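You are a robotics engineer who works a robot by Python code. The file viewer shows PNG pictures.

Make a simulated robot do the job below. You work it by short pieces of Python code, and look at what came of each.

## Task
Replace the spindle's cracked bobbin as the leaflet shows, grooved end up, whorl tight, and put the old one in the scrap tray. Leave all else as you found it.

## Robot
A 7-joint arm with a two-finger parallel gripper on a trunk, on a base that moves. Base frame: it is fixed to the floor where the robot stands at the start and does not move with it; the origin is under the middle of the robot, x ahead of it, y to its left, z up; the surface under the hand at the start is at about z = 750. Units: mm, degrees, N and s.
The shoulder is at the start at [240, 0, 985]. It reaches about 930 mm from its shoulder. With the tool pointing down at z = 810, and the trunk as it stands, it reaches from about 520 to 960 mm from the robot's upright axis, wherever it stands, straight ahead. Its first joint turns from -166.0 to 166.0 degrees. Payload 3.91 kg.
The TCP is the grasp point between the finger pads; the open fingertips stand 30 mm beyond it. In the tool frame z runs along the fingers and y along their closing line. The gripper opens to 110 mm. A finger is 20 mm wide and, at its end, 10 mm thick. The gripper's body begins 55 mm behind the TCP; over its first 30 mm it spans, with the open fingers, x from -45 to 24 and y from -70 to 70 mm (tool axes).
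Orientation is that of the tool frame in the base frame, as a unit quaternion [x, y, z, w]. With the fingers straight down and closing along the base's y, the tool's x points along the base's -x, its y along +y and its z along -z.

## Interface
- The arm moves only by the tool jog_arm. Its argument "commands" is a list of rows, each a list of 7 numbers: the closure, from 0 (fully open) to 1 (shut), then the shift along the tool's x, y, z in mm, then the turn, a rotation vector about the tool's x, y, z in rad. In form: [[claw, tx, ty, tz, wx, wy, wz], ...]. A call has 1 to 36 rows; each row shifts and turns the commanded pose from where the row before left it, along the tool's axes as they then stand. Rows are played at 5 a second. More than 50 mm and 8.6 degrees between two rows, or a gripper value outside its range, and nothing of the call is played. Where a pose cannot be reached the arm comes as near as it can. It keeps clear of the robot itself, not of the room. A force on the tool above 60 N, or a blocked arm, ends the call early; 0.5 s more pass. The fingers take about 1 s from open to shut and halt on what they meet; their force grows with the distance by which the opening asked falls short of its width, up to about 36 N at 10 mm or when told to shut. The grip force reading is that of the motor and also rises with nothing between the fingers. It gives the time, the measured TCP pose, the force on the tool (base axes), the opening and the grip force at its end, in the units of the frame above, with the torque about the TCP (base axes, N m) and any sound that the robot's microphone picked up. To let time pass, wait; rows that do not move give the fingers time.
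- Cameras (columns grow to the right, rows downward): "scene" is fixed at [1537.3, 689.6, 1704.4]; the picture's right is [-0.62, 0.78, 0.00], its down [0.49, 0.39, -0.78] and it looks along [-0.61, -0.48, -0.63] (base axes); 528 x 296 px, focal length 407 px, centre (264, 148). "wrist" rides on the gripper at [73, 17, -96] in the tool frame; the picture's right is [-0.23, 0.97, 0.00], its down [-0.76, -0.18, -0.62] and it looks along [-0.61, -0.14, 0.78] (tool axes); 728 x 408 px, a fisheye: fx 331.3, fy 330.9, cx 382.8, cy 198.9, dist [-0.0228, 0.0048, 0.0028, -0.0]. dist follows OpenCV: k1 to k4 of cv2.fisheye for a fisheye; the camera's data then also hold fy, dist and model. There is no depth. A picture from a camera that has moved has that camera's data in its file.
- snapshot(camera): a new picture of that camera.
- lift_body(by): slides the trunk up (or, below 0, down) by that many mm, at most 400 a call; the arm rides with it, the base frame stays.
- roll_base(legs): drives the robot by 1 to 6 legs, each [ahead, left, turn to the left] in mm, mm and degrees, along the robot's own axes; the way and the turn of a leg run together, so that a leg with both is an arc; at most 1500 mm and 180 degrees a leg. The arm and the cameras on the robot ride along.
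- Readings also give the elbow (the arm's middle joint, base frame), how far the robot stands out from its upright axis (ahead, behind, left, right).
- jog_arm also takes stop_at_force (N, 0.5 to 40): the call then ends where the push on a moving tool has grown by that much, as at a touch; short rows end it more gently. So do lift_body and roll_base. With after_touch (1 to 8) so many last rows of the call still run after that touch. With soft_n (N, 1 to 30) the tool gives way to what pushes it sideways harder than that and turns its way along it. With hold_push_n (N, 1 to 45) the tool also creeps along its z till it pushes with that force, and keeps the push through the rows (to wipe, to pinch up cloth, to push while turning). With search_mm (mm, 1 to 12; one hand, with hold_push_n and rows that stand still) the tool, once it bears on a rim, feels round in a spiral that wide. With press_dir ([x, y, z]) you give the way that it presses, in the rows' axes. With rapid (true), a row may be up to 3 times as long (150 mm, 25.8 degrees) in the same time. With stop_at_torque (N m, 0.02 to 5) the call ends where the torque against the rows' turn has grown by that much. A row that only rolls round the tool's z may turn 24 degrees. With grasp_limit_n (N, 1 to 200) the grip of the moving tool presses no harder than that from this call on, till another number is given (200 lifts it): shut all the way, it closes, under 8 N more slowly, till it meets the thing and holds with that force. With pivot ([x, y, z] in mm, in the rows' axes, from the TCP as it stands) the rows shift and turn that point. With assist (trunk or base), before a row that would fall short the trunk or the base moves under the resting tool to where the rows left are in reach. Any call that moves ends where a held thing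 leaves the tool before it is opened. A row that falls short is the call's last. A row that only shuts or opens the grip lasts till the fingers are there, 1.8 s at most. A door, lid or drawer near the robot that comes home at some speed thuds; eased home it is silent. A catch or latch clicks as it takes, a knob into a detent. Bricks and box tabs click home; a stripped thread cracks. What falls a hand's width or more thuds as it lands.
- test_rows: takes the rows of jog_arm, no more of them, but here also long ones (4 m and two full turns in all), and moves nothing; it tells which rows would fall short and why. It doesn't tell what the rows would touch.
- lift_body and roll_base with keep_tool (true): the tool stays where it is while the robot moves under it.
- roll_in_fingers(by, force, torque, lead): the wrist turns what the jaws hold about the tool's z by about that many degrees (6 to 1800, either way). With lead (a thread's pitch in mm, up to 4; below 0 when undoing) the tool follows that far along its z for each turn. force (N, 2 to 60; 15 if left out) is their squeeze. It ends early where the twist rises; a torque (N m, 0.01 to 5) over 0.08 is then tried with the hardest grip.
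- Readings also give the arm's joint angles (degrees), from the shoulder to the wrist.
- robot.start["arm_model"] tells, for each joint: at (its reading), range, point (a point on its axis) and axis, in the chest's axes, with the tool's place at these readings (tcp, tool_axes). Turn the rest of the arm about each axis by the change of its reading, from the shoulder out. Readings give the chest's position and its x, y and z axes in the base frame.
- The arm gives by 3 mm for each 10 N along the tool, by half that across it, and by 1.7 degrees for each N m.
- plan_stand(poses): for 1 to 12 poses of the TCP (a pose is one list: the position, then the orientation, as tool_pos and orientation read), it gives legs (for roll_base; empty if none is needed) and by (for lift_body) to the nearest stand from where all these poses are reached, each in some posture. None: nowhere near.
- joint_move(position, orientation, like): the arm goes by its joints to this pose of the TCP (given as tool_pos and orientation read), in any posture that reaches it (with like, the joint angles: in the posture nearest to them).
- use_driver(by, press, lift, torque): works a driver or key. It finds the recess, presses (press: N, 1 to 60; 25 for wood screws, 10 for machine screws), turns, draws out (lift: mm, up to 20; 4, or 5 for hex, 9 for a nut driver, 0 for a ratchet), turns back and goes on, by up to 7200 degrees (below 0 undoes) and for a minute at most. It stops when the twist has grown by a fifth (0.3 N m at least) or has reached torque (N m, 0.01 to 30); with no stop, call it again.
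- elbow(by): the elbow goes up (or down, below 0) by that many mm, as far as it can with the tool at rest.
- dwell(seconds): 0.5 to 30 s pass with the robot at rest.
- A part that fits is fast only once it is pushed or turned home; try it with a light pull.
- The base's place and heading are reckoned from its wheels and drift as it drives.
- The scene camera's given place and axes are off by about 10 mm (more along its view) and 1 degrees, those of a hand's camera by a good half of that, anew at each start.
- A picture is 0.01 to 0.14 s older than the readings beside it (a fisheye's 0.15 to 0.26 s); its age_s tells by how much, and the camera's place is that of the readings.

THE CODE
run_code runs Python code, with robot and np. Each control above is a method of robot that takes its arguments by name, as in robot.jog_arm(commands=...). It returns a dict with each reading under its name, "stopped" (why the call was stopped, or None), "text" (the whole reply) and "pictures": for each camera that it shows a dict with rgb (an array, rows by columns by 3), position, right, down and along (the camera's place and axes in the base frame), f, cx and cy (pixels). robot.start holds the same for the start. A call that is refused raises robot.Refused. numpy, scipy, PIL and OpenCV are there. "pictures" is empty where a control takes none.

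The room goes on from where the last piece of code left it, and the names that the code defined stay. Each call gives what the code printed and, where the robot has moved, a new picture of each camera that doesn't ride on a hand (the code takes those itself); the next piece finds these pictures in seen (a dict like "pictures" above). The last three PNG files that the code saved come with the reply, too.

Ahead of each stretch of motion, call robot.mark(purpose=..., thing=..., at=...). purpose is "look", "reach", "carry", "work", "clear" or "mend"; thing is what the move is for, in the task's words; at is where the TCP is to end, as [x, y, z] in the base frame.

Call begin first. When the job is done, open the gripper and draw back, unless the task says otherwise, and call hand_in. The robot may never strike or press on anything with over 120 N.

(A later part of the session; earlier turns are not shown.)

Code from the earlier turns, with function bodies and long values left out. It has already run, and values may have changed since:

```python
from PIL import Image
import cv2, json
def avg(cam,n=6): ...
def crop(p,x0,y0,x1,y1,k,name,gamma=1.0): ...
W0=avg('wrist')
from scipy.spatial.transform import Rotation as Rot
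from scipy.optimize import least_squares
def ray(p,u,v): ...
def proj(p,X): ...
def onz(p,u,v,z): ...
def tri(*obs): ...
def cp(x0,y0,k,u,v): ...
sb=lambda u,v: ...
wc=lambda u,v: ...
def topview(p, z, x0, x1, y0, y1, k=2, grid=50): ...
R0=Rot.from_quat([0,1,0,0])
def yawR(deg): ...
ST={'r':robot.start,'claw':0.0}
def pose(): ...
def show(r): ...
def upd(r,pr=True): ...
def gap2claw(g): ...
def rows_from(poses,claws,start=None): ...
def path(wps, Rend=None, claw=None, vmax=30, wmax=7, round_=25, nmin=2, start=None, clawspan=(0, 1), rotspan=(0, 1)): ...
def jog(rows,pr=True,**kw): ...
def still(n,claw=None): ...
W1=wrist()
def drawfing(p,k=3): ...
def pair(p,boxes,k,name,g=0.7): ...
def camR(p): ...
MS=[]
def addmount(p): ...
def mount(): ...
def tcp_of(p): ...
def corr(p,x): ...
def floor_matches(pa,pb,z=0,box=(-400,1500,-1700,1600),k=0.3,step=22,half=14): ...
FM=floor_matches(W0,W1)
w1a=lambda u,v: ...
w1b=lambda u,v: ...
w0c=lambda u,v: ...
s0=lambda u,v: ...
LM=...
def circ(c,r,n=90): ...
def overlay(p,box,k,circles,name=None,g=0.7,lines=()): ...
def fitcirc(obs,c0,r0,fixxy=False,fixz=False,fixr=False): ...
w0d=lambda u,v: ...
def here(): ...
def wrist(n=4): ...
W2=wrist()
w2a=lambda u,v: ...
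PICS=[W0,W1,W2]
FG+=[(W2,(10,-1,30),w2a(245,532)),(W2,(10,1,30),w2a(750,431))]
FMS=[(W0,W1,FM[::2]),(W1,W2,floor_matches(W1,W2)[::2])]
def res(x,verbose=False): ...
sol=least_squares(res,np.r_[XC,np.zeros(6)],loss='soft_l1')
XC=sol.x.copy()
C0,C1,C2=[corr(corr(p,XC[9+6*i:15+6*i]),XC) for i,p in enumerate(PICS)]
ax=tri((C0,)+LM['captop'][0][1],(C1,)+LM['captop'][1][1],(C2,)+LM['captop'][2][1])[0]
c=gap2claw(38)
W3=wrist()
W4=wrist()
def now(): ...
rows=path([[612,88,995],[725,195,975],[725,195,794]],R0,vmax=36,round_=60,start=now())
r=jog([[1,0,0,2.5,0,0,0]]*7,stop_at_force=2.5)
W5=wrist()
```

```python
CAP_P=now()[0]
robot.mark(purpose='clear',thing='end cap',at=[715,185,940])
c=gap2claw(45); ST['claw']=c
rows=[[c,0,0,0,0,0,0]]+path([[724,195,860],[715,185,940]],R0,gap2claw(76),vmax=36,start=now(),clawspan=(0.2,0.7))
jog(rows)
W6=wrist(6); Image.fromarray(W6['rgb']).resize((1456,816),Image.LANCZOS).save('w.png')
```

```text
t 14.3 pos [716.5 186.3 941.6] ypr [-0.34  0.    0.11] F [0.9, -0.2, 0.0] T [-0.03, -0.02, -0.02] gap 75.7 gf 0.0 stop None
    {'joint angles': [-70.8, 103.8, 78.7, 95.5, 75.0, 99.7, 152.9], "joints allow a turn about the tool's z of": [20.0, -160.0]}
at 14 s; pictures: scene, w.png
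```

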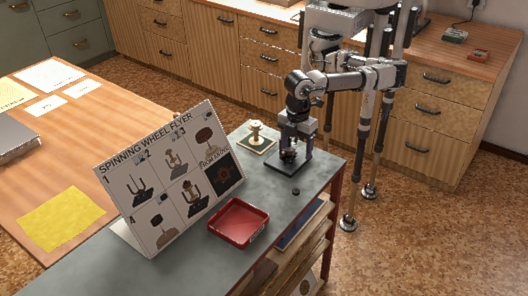

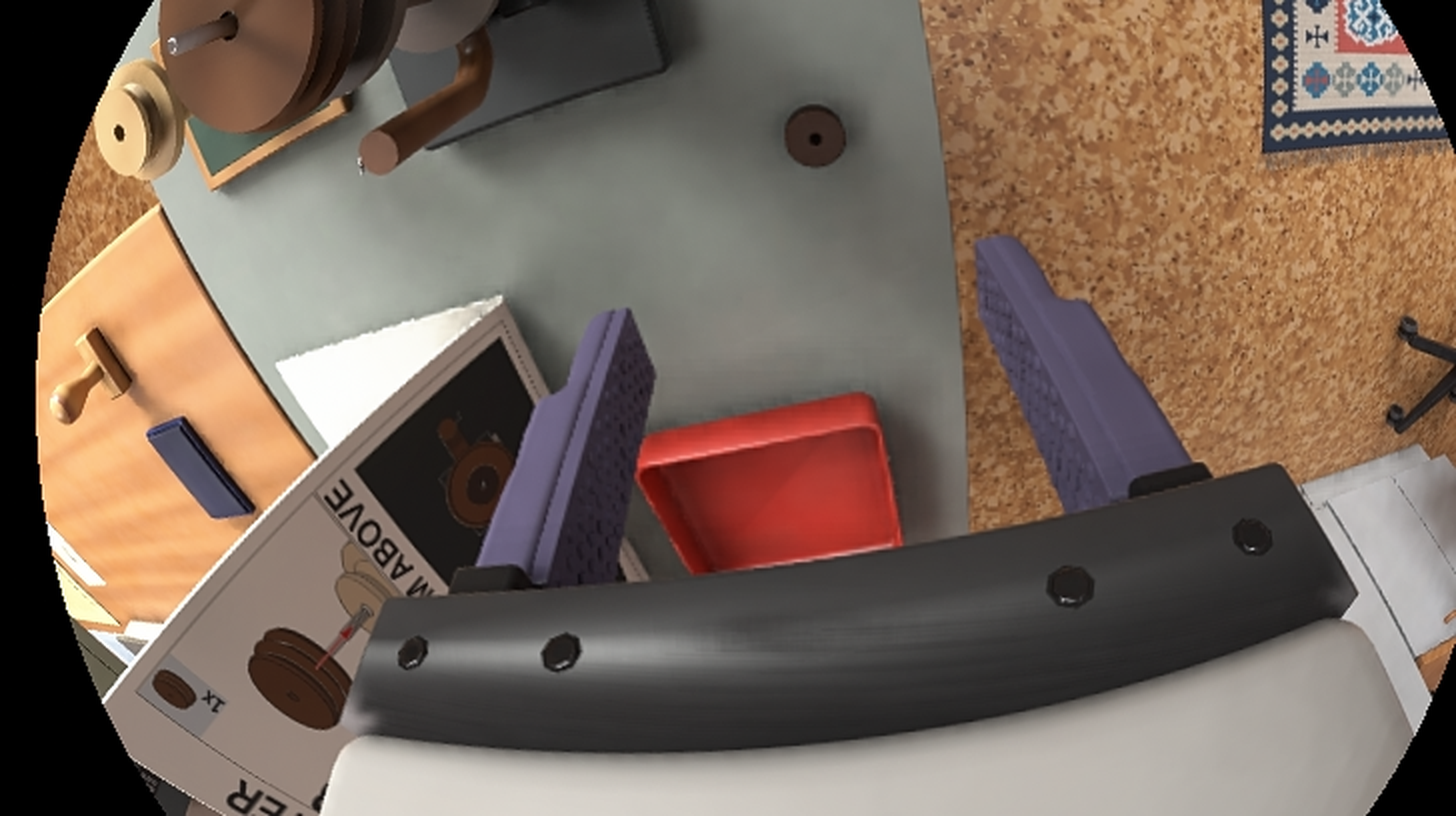

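```python
C6=corr(W6,XC)
def rectview(p,target,fov,size=900,up=(0,0,1),g=0.7):
    a=np.array(target,float)-p['position']; a/=np.linalg.norm(a); r=np.cross(a,up); r/=np.linalg.norm(r); d=np.cross(a,r)
    t=np.tan(np.radians(fov/2))*np.linspace(-1,1,size); U,V=np.meshgrid(t,t)
    P=p['position']+100*(a+U.ravel()[:,None]*r+V.ravel()[:,None]*d); uv=proj(p,P).astype(np.float32)
    im=cv2.remap(p['rgb'],uv[:,0].reshape(U.shape),uv[:,1].reshape(U.shape),cv2.INTER_CUBIC)
    return (255*(im/255.)**g).astype(np.uint8)
o,d=ray(C6,160,320)
Image.fromarray(rectview(C6,o+d*100,30,1000,g=0.6)).save('a.png')
overlay(C6,(40,0,260,110),7,[([609.7,86.2,916.5],24.6),([609.7,86.2,904],28.3),([609.7,86.2,934.2],2),([592,-73,841.2],21)],'b.png')
crop(W6,40,0,260,110,7,'c.png',0.6);
```

```text
at 14 s; pictures: a.png, b.png, c.png
```

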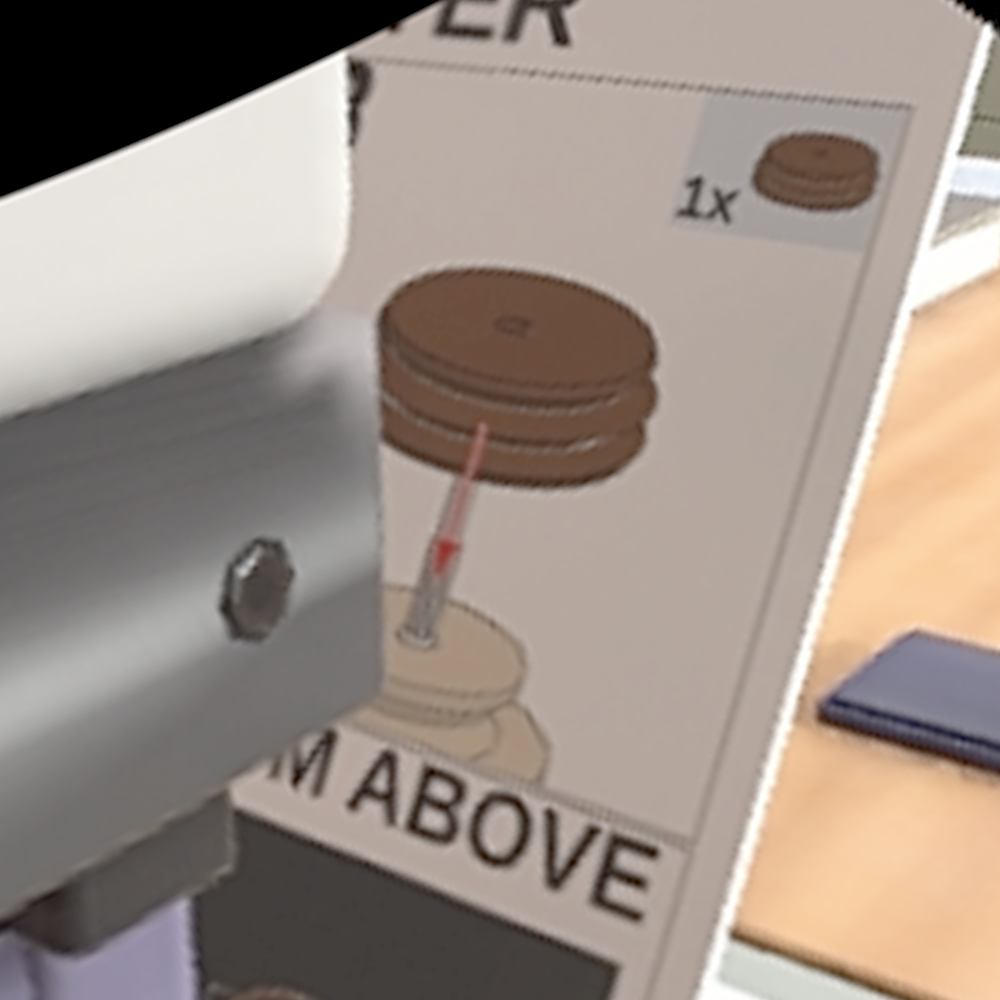

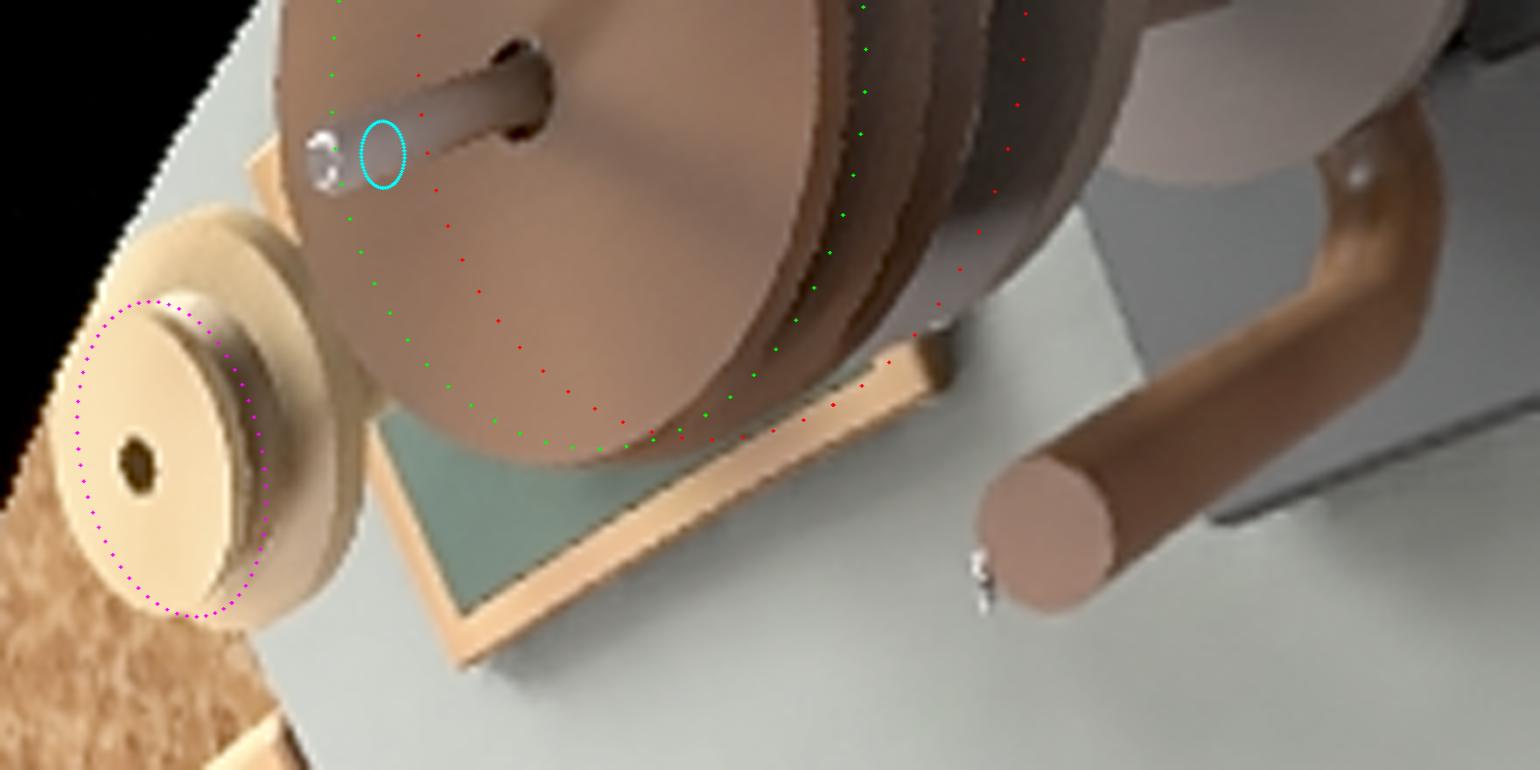

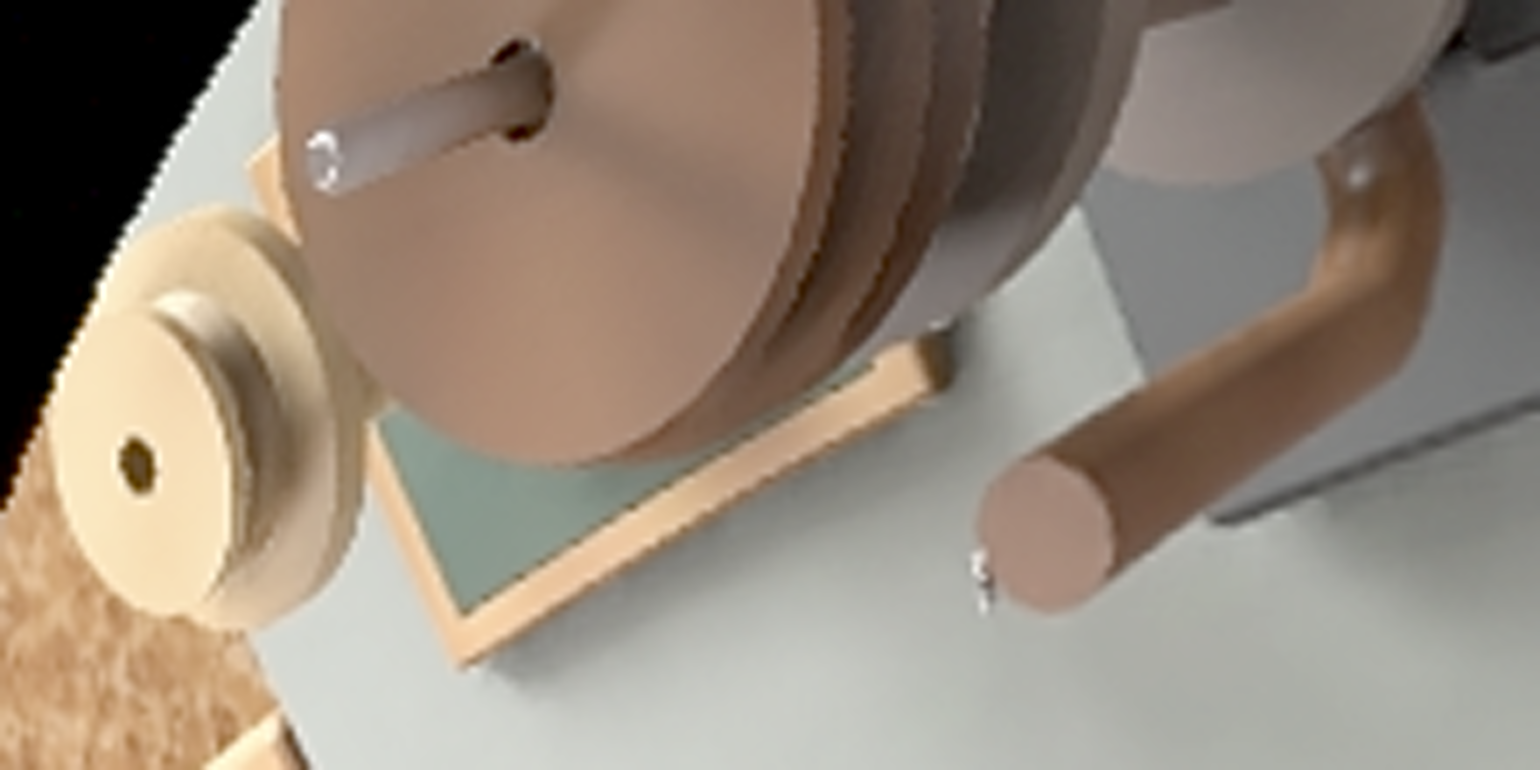

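```python
w6a=lambda u,v:cp(40,0,7,u,v)
PICS=[W0,W1,W2,W6]
LM['tip'].append((W6,w6a(322,161))); LM['hole'].append((W6,w6a(138,466)))
LM['m3'].append((W6,w6a(463,617))) if False else None
LM['m4']=[(W6,w6a(463,617))]
del LM['m4']
LM['m3'].append((W6,w6a(463,617)))
LM['arm2']=[(W6,w6a(1046,535)),(W1,w1a(647,1030))]
FMS.append((W1,W6,floor_matches(W1,W6)[::2])); print([len(f[2]) for f in FMS])
def corr(p,x,fs=0):
    q=dict(p); Rc=camR(p); q['position']=np.array(p['position'])+Rc.apply(x[:3]); M=(Rc*Rot.from_rotvec(np.radians(x[3:6]))).as_matrix()
    q['right'],q['down'],q['along']=M.T; return q
XC_old=XC.copy()
sol=least_squares(res,np.r_[XC,np.zeros(6)],loss='soft_l1'); XC=sol.x.copy(); print(XC); res(XC,True)
for i,p in enumerate(PICS): print('tcp',tcp_of(corr(p,XC[9+6*i:15+6*i]))[0],tcp_of(p)[0],p['tcp'][0])
```

```text
[96, 95, 58]
[-7.47 -1.59  0.3  -0.75 -0.33 -0.27 -0.33 -0.09  0.33  0.68 -0.31  0.52 -0.01 -0.13  0.   -1.76  1.   -1.94  0.13  0.05 -0.   -0.12  0.24 -0.42
 -0.02  0.06 -0.02  0.31 -0.7   1.04 -0.08  0.03  0.06]
tip [609.65  86.63 936.41] [-0.02  0.11  0.36 -0.23 -0.39 -0.06 -0.07  0.13]
captop [609.4   86.75 931.15] [-0.05 -0.07 -0.1  -0.08  0.25  0.26]
hole [592.77 -71.   843.54] [ 0.05 -0.1  -0.05  0.   -0.01  0.14]
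m1 [ 550.4  -120.11  761.56] [-0.03  0.15  0.03 -0.17]
m2 [552.97 -18.16 758.09] [ 0.07 -0.18 -0.07  0.22]
m3 [618.08  -9.46 836.14] [  5.32  11.66 -13.78  10.89   7.53 -30.35]
armtop [562.9   87.37 884.27] [-0.    0.01  0.   -0.01]
crack [597.79  95.08 824.86] [ 0.05 -0.06 -0.09  0.26  0.04 -0.21]
arm2 [656.73  85.75 883.09] [ 0.02 -0.06 -0.01  0.04]
fing [ 0.49 -0.28]
fing [0.89 1.3 ]
fing [-0.28  0.43]
fing [-0.59 -1.81]
fing [ 0.04 -0.08]
fing [-0.44  0.4 ]
fing [0.19 0.18]
fing [-0.15 -0.19]
fing [-1.24 -0.27]
fing [ 1.85 -0.03]
floor [0.03 0.03] [-0. -0.]
floor [0.02 0.03] [-0. -0.]
floor [0.02 0.03] [-0.01  0.01]
tcp [ 531.4    16.57 1087.64] [ 531.21   16.2  1088.23] [ 530.4   15.5 1086.6]
tcp [ 604.94   92.49 1008.9 ] [ 605.94   93.95 1006.93] [ 606.1   94.1 1006.9]
tcp [610.57  87.69 952.08] [610.61  87.67 951.58] [609.6  86.  952.3]
tcp [717.02 185.56 940.21] [716.69 185.26 941.35] [716.5 186.3 941.6]
at 14 s; pictures: none, as the robot has not moved
```

```python
LM['m3']=LM['m3'][:2]
print(mount()[0],len(MS))
MT=(0.5*mount()[0]+0.5*np.array([73,17,-96.]),mount()[1])
def mount(): return MT
sol=least_squares(res,XC,loss='soft_l1'); XC=sol.x.copy(); print(XC); res(XC,True)
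for i,p in enumerate(PICS): print('tcp',tcp_of(corr(p,XC[9+6*i:15+6*i]))[0],tcp_of(p)[0],p['tcp'][0])
C0,C1,C2,C6=[corr(corr(p,XC[9+6*i:15+6*i]),XC) for i,p in enumerate(PICS)]
ax=tri(*[(c,)+o[1] for c,o in zip((C0,C1,C2,C6),LM['tip'])])[0]; print(ax)
print('whorl top',fitcirc([(C2,w2a(*q)) for q in [(498,293),(237,500),(330,350),(680,355)]]+[(C6,w6a(*q)) for q in [(820,50),(770,280),(660,425),(278,50),(350,330),(550,462)]],ax-[0,0,18],25))
print('whorl mid',fitcirc([(C6,w6a(*q)) for q in [(925,50),(880,230),(780,380)]],ax-[0,0,28],28,fixxy=True))
print('whorl low',fitcirc([(C6,w6a(*q)) for q in [(990,50),(940,230),(830,380)]]+[(C2,w2a(*q)) for q in [(500,207),(203,480),(310,272),(700,275)]],ax-[0,0,35],28,fixxy=True))
print('old fl',fitcirc([(C6,w6a(*q)) for q in [(1140,50),(1080,200),(980,300)]]+[(C2,w2a(*q)) for q in [(490,143),(300,222),(690,222)]],ax-[0,0,50],28,fixxy=True))
overlay(C6,(40,0,260,110),7,[([ax[0],ax[1],918.5],24.8),([ax[0],ax[1],909],28),([ax[0],ax[1],902],28),(ax,2)],'b.png');
```

```text
[ 73.52  16.43 -95.71] 7
[-7.74 -1.81  0.27 -0.75 -0.35 -0.28 -0.33 -0.09  0.33  0.7  -0.31  0.49 -0.01 -0.13  0.01 -1.65  0.96 -1.89  0.13  0.05 -0.   -0.09  0.24 -0.37
 -0.02  0.06 -0.02  0.26 -0.67  0.96 -0.09  0.03  0.05]
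tip [609.33  86.36 936.39] [ 0.06  0.13  0.22 -0.19 -0.44 -0.04  0.03  0.02]
captop [609.26  86.5  930.8 ] [-0.04 -0.06 -0.15 -0.03  0.29  0.18]
hole [592.43 -71.25 843.61] [ 0.11 -0.08 -0.17  0.04  0.06  0.07]
m1 [ 550.14 -120.61  761.11] [-0.03  0.14  0.03 -0.16]
m2 [552.72 -18.56 757.58] [ 0.07 -0.19 -0.08  0.24]
m3 [634.97 -21.04 759.15] [-0.04  0.22  0.05 -0.28]
armtop [562.71  87.13 883.81] [ 0.01 -0.01 -0.01  0.02]
crack [597.63  94.81 824.36] [ 0.05 -0.07 -0.12  0.29  0.07 -0.23]
arm2 [656.37  85.52 883.18] [ 0.05 -0.15 -0.04  0.1 ]
fing [ 0.48 -0.28]
fing [0.88 1.29]
fing [-0.29  0.43]
fing [-0.59 -1.81]
fing [ 0.05 -0.09]
fing [-0.44  0.38]
fing [0.19 0.19]
fing [-0.14 -0.18]
fing [-1.25 -0.27]
fing [ 1.84 -0.03]
floor [0.03 0.03] [-0. -0.]
floor [0.02 0.03] [-0. -0.]
floor [0.03 0.03] [-0.    0.01]
tcp [ 531.13   16.31 1087.53] [ 530.95   15.91 1088.09] [ 530.4   15.5 1086.6]
tcp [ 604.71   92.31 1008.69] [ 605.69   93.67 1006.78] [ 606.1   94.1 1006.9]
tcp [610.35  87.43 951.9 ] [610.35  87.39 951.44] [609.6  86.  952.3]
tcp [716.72 185.24 940.15] [716.43 184.98 941.21] [716.5 186.3 941.6]
[609.33  86.36 936.39]
whorl top (array([609.61,  86.6 , 918.78]), np.float64(24.52), 0.27)
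whorl mid (array([609.33,  86.36, 909.69]), np.float64(26.43), 0.18)
whorl low (array([609.33,  86.36, 905.02]), np.float64(27.98), 0.45)
old fl (array([609.33,  86.36, 882.86]), np.float64(27.52), 0.47)
at 14 s; pictures: b.png
```

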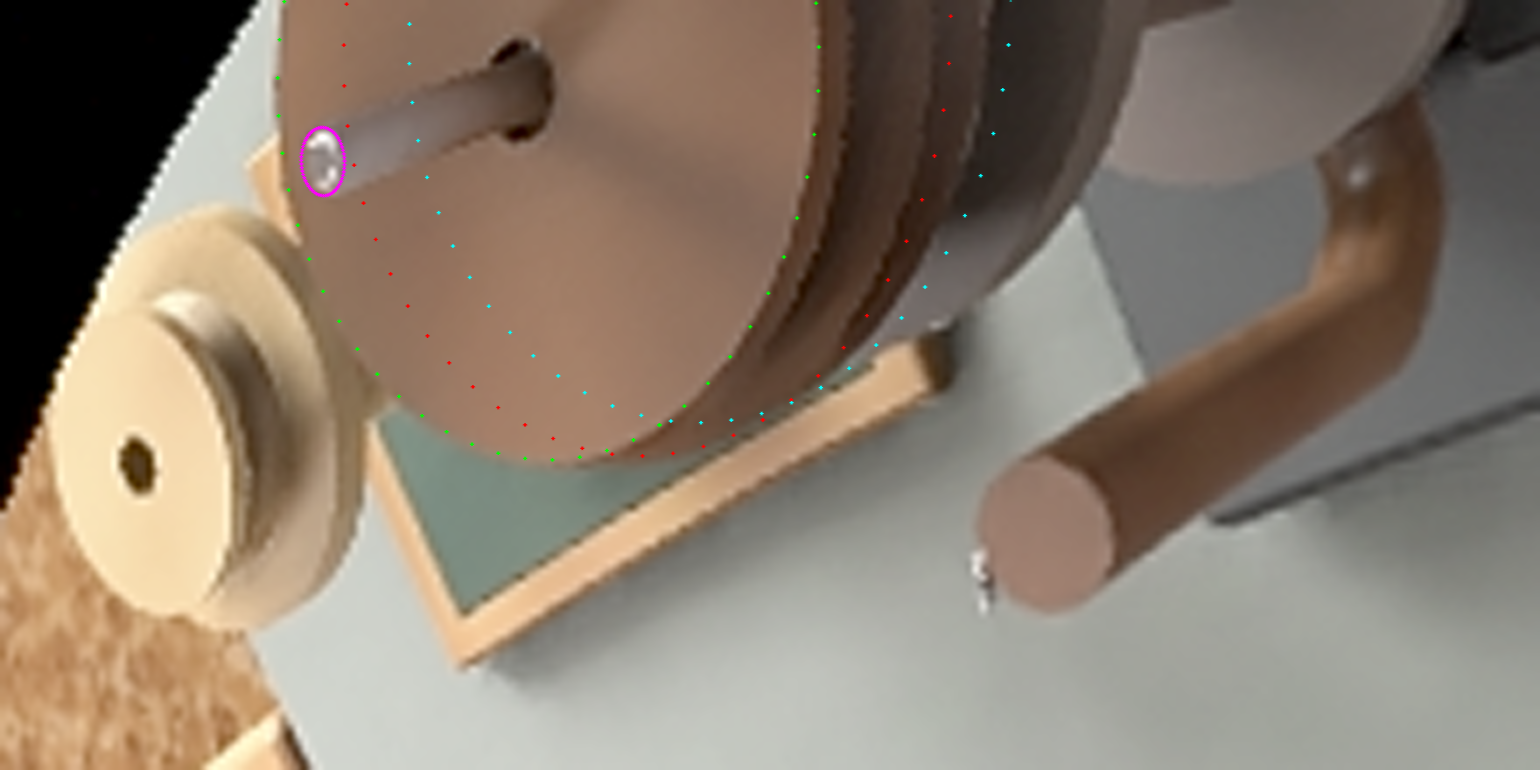

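```python
AX=np.array([609.6,86.2])
robot.mark(purpose='reach',thing='whorl',at=[609.6,86.2,934])
rows=path([[690,160,985],[609.6,86.2,990],[609.6,86.2,934]],R0,gap2claw(72),vmax=30,round_=25,start=now())
jog(rows)
W7=wrist(); C7=corr(W7,XC); print(now()[0],tcp_of(W7)[0])
overlay(C7,(280,40,540,280),5,[([609.6,86.6,918.8],24.6),([609.4,86.4,905],27.5),([609.4,86.4,936.4],2)],'a.png');
```

```text
t 16.8 pos [611.1  86.8 935.7] ypr [0.11 0.23 0.  ] F [0.7, -0.6, 0.6] T [0.0, 0.01, 0.01] gap 72.7 gf 0.0 stop None
    {'joint angles': [-77.5, 105.4, 72.7, 121.8, 67.7, 96.1, 131.9], "joints allow a turn about the tool's z of": [40.0, -60.0]}
[610.65  86.58 935.92] [610.2   86.36 936.15]
at 17 s; pictures: scene, a.png
```

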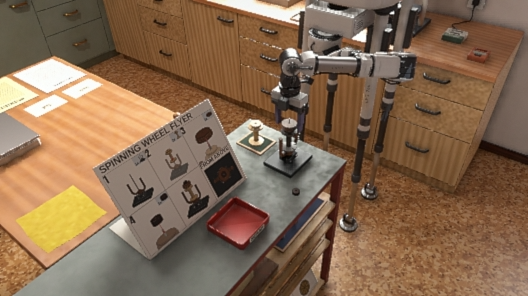

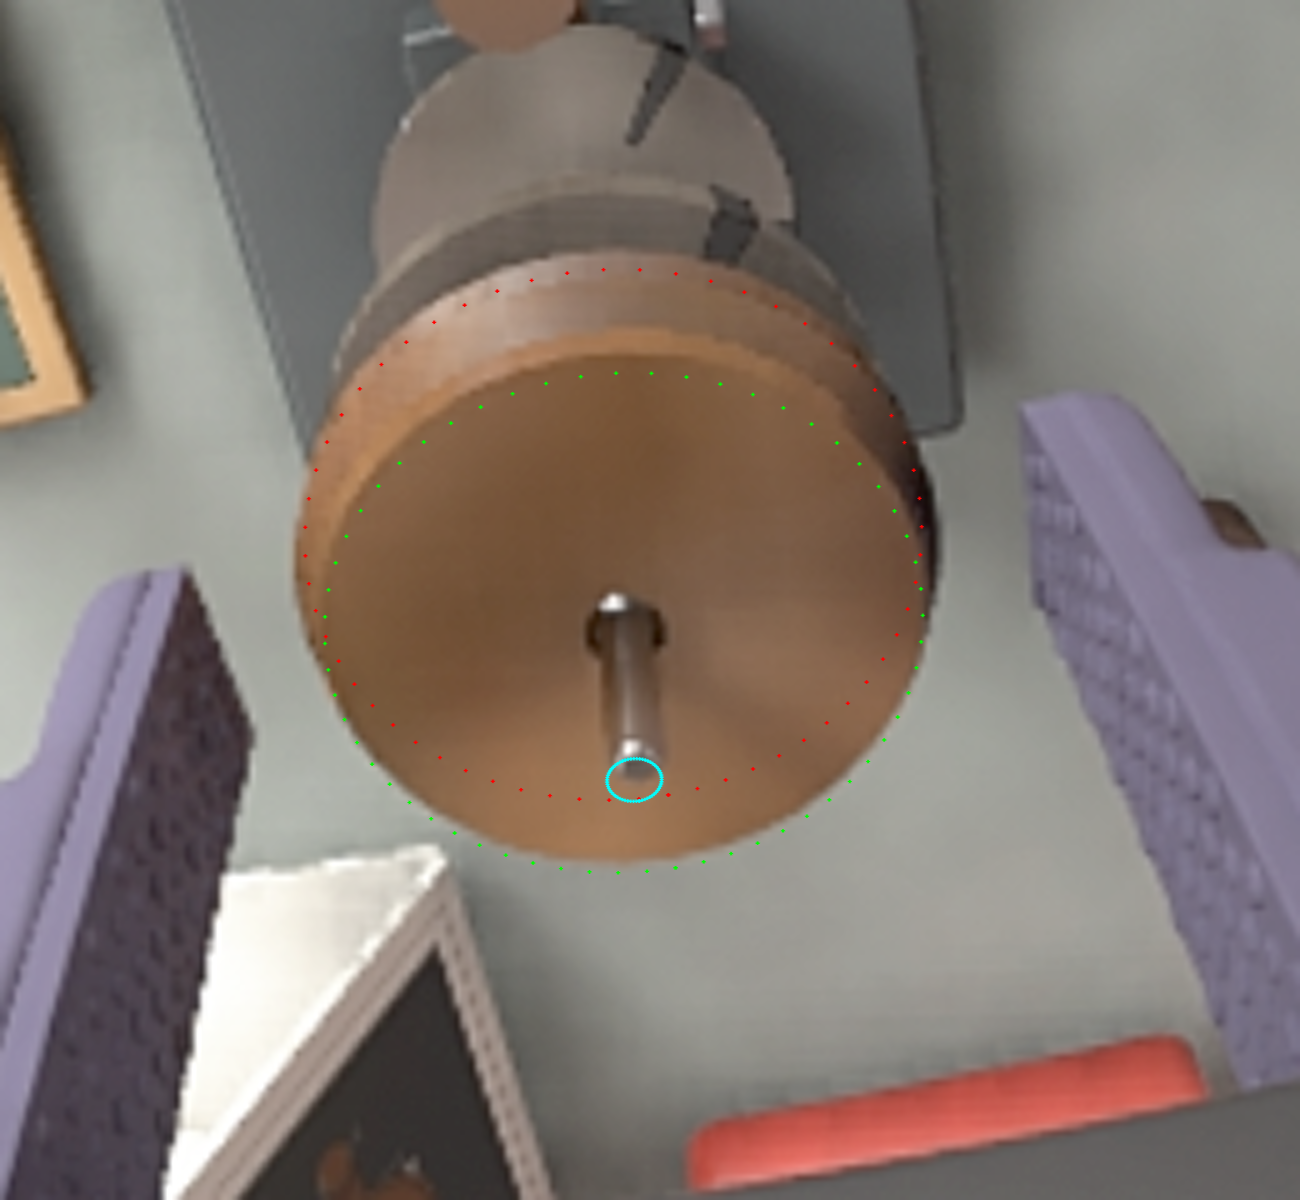

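```python
w7a=lambda u,v:cp(280,40,5,u,v)
def totool(p,X):
    t,Rr=tcp_of(p); return Rr.inv().apply(np.array(X)-t)
c,rr,e=fitcirc([(C7,w7a(*q)) for q in [(625,354),(325,600),(620,861),(400,780),(850,760),(420,428),(820,422)]],[609.6,86.6,918.8],24.55,fixr=True); print(c,e,totool(W7,c))
print(totool(W7,onz(C7,*w7a(626,631),918.8)),totool(W7,onz(C7,*w7a(634,760),936.4)))
```

```text
[608.79  86.54 917.83] 0.23 [ 1.35  0.12 18.32]
[ 2.07  0.52 17.35] [ 2.6   0.38 -0.24]
at 17 s; pictures: none, as the robot has not moved
```

```python
robot.mark(purpose='reach',thing='whorl',at=[609.4,86.4,933.5])
r=jog([[gap2claw(68),1.5,0.2,2.5,0,0,0],[1,0,0,0,0,0,0]]+[[1,0,0,0,0,0,0]]*3,grasp_limit_n=200)
W8=wrist(); C8=corr(W8,XC); print(now()[0],tcp_of(W8)[0]); WH_GRIP=now()[0]
crop(W8,280,0,540,280,4,'a.png',0.7)
robot.mark(purpose='work',thing='whorl: pull it off the spindle',at=[609.4,86.4,945])
r=jog([[1,0,0,-1.0,0,0,0]]*8+still(2,1),stop_at_force=14); print(r['text'])
W9=wrist(); C9=corr(W9,XC); print(now()[0],tcp_of(W9)[0])
crop(W9,280,0,540,280,4,'b.png',0.7);
```

```text
t 18.1 pos [610.   85.4 933.7] ypr [0.11 0.23 0.  ] F [0.3, 0.4, 1.7] T [0.02, 0.03, 0.0] gap 53.8 gf 35.8 stop None
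    {'mean force': [-0.05, 0.41, 2.34], 'joint angles': [-77.6, 105.2, 72.9, 122.2, 67.9, 95.9, 131.8], "joints allow a turn about the tool's z of": [40.0, -60.0]}
[609.66  85.57 933.25] [609.32  85.74 932.8 ]
t 20.3 pos [609.9  85.3 933.7] ypr [0.11 0.23 0.  ] F [2.2, 2.1, -4.2] T [0.05, 0.01, 0.0] gap 53.8 gf 36.0 stop stopped in row 9: the force on the tool changed by as much as was asked; the commanded pose now lies on the row's line, as far along as the tool got
    {'joint angles': [-77.7, 105.2, 72.7, 122.3, 68.0, 96.0, 131.7], "joints allow a turn about the tool's z of": [40.0, -60.0], 'stopped in row 9': "the force on the tool changed by as much as was asked; the commanded pose now lies on the row's line, as far along as the tool got"}
clock: 20.3
tool_pos: [609.9, 85.3, 933.7]
orientation: [-0.001, 1.0, 0.0, -0.002]
contact_force: [2.2, 2.1, -4.2]
torque: [0.05, 0.01, 0.0]
finger_gap: 53.8
finger_force: 36.0
joint angles: [-77.7, 105.2, 72.7, 122.3, 68.0, 96.0, 131.7]
elbow: [347.6, 329.4, 1088.6]
joints allow a turn about the tool's z of: [40.0, -60.0]
trunk travel left (down, up): [-499.0, 183.0]
robot x, y, heading: [-3.7, -1.8, 0.2]
stands out: [661.0, 340.0, 403.0, 340.0]
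chest position: [140.3, 0.1, 985.1]
chest axes: [[1.0, 0.0, -0.0004], [0.0, 1.0, -0.0002], [0.0004, 0.0002, 1.0]]
stopped in row 9: the force on the tool changed by as much as was asked; the commanded pose now lies on the row's line, as far along as the tool got
[609.56  85.5  933.28] [609.23  85.7  932.87]
at 20 s; pictures: scene, a.png, b.png
```

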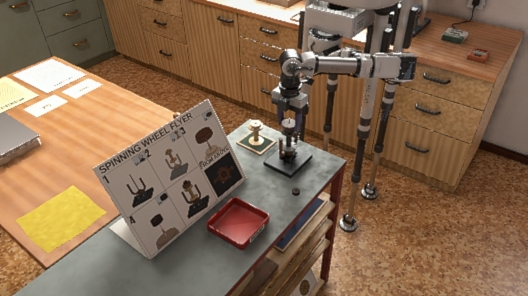

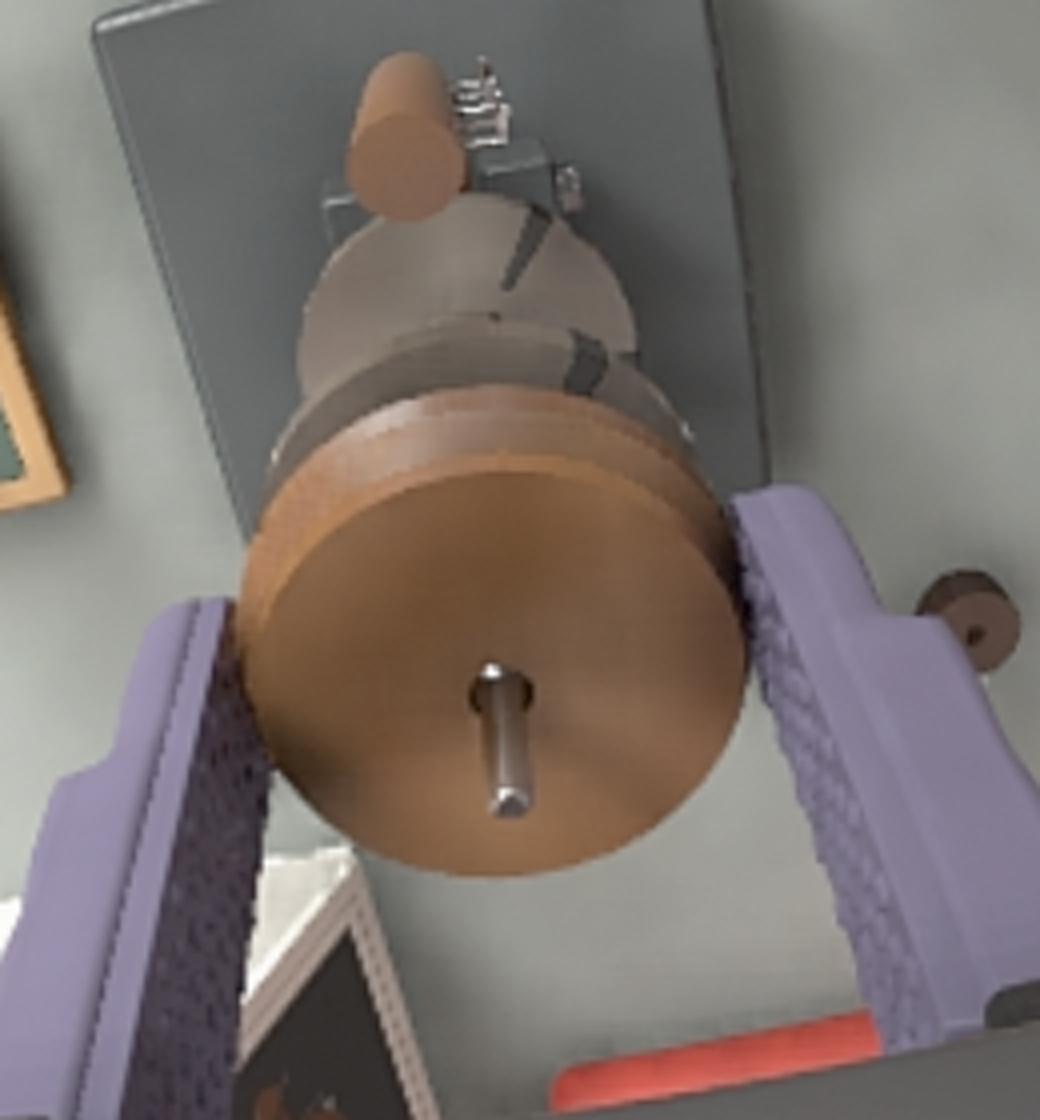

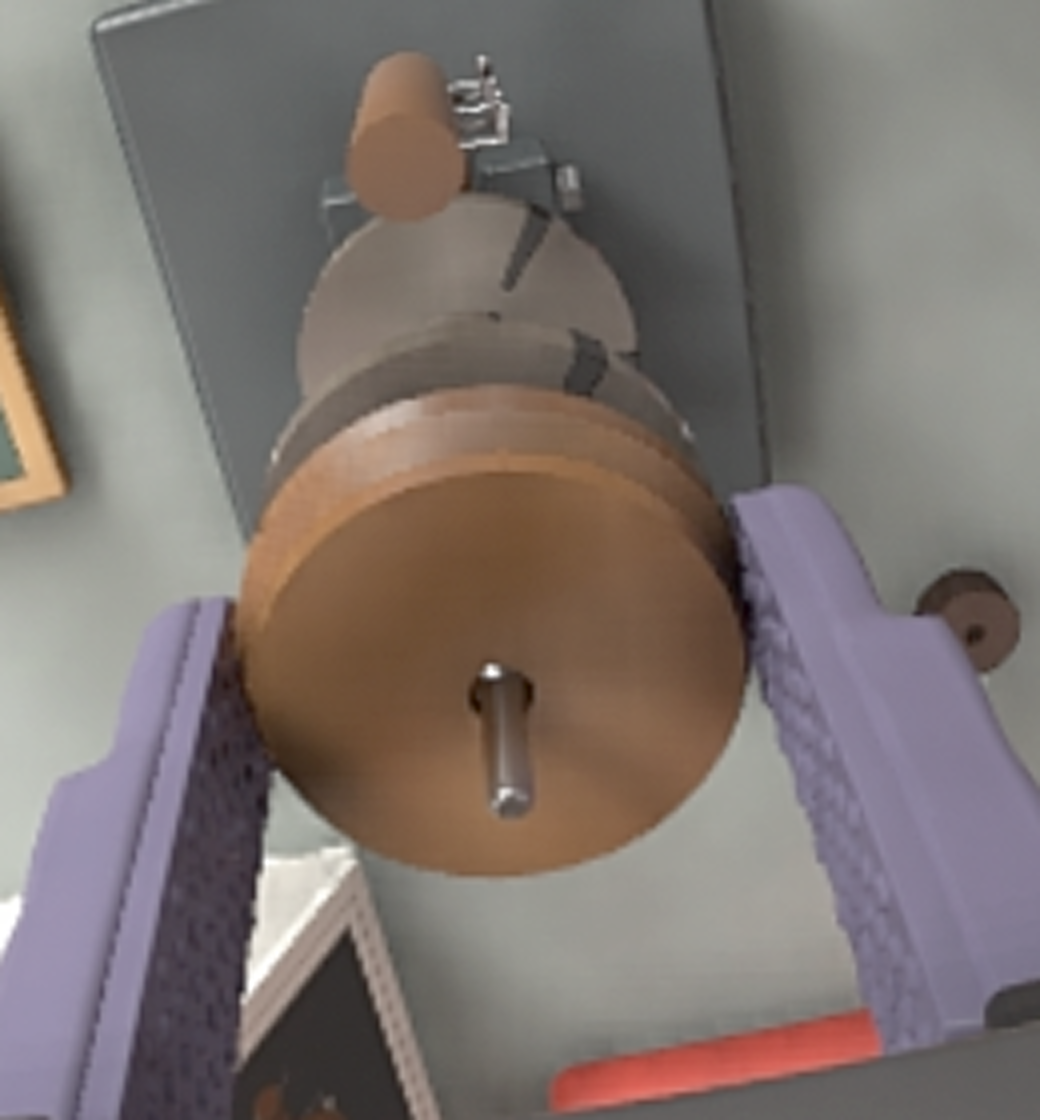

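```python
r=jog([[1,0,0,-1.2,0,0,0]]*10+still(2,1),stop_at_force=22); print(r['text'])
W9=wrist(); C9=corr(W9,XC); print(now()[0],tcp_of(W9)[0])
crop(W9,280,0,540,280,4,'b.png',0.7);
```

```text
t 22.9 pos [608.6  86.3 940.5] ypr [0.23 0.23 0.  ] F [0.7, 2.1, -16.6] T [-0.02, -0.01, 0.03] gap 53.8 gf 35.9 stop None
    {'mean force': [0.83, 1.28, -16.43], 'joint angles': [-77.6, 105.6, 71.8, 121.8, 67.0, 96.7, 131.7], "joints allow a turn about the tool's z of": [40.0, -50.0]}
clock: 22.9
tool_pos: [608.6, 86.3, 940.5]
orientation: [-0.002, 1.0, 0.0, -0.002]
contact_force: [0.7, 2.1, -16.6]
mean force: [0.83, 1.28, -16.43]
torque: [-0.02, -0.01, 0.03]
finger_gap: 53.8
finger_force: 35.9
joint angles: [-77.6, 105.6, 71.8, 121.8, 67.0, 96.7, 131.7]
elbow: [347.1, 328.0, 1092.8]
joints allow a turn about the tool's z of: [40.0, -50.0]
trunk travel left (down, up): [-499.0, 183.0]
robot x, y, heading: [-3.7, -1.8, 0.2]
stands out: [661.0, 340.0, 402.0, 340.0]
chest position: [139.9, -0.2, 984.5]
chest axes: [[1.0, 0.0001, -0.0012], [-0.0001, 1.0, -0.0003], [0.0012, 0.0003, 1.0]]
[608.96  86.27 940.55] [609.32  86.24 940.6 ]
at 23 s; pictures: scene, b.png
```

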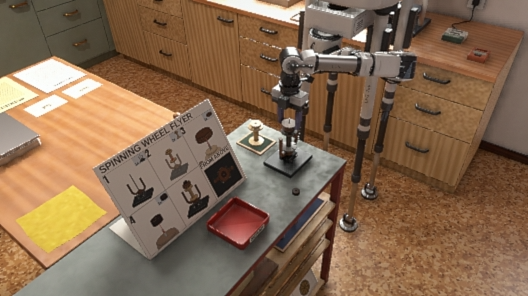

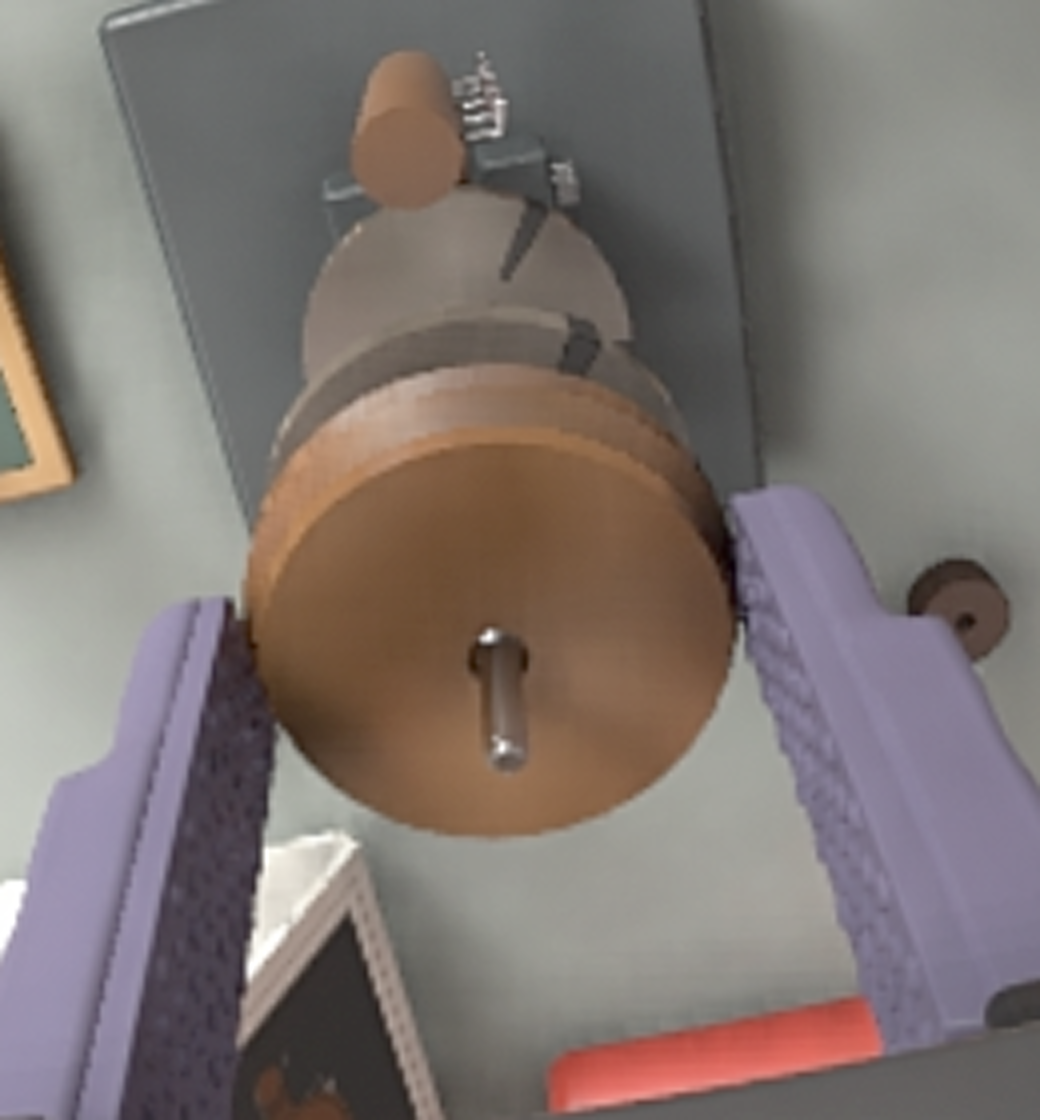

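```python
o,d=ray(C6,177,310)
Image.fromarray(rectview(C6,o+d*100,9,900,g=1.0)).save('a.png')
c=crop(W8,385,155,425,212,18,'b.png',0.6)
```

```text
at 23 s; pictures: a.png, b.png
```

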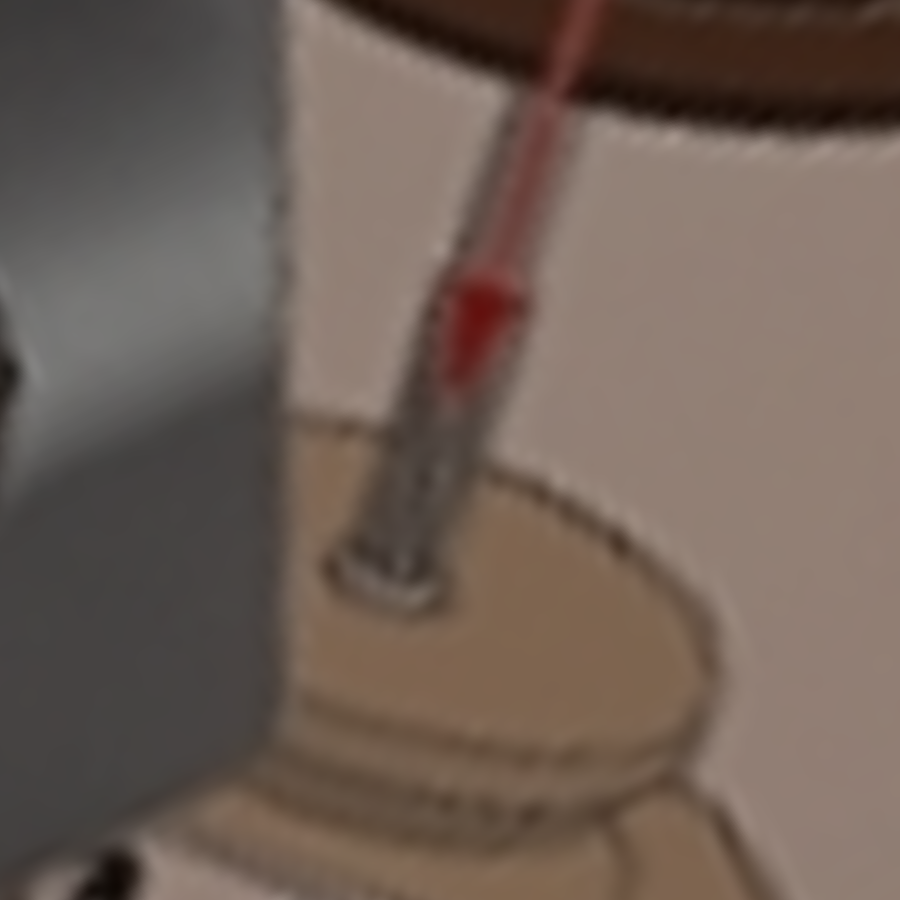

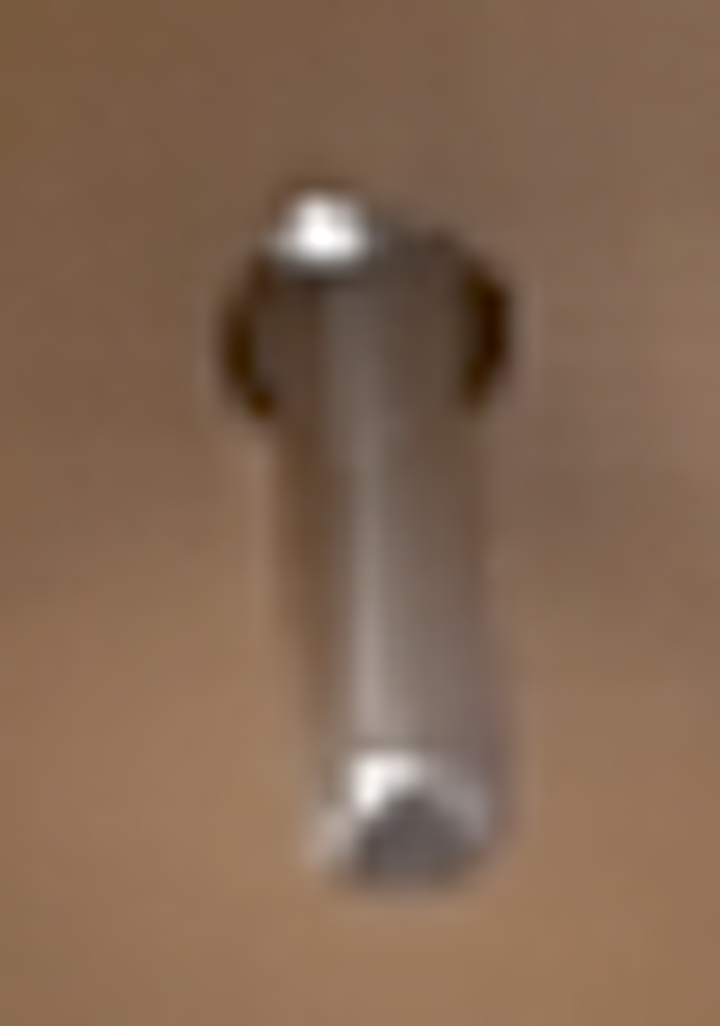

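```python
for sgn in (-1,1):
    t=robot.test_rows(commands=[[1,0,0,7,0,0,0]]+[[1,0,0,0,0,0,sgn*np.radians(20)]]*16); print(t['text'][:1500]); print()
```

```text
would fall short: row 17 (row 17: the arm would meet the robot's body; short by 0.0 mm and 12.0 degrees; another posture of the arm reaches the last pose; with assist the robot looks for a place from which the rows are in reach)

would fall short: row 4, 5, 6, 7, 8, 9, 10, 11, 12, 13 (row 4: joint 6, 7 at its end (1 is at the shoulder); short by 1.0 mm and 13.0 degrees; another posture of the arm reaches the last pose; with assist the robot looks for a place from which the rows are in reach)
at 23 s; pictures: scene
```

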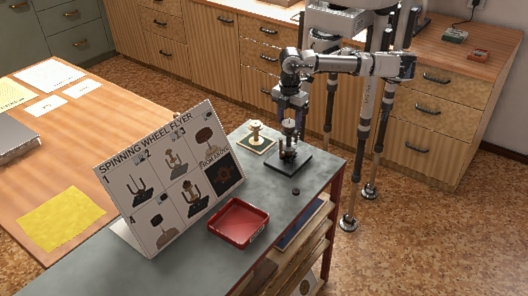

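```python
robot.mark(purpose='mend',thing='whorl: grip anew after the fingers slid',at=[609.5,86,933.5])
c=gap2claw(62)
r=jog([[1,0,0,5,0,0,0],[c,0,0,0,0,0,0],[c,0,0,4,0,0,0],[c,0,0,3.5,0,0,0]])
W10=wrist(); C10=corr(W10,XC); print(now()[0],tcp_of(W10)[0])
overlay(C10,(280,40,540,280),5,[([609.6,86.6,918.8],24.6),([609.4,86.4,905],27.5),([609.4,86.4,936.4],2)],'a.png');
```

```text
t 24.2 pos [607.5  85.3 932.9] ypr [0.23 0.23 0.  ] F [-0.2, 0.4, -0.2] T [0.02, 0.0, 0.03] gap 61.8 gf 0.1 stop None
    {'joint angles': [-77.7, 105.0, 72.6, 122.5, 67.9, 96.1, 131.5], "joints allow a turn about the tool's z of": [40.0, -60.0]}
[607.98  85.44 932.9 ] [608.46  85.58 932.9 ]
at 24 s; pictures: scene, a.png
```

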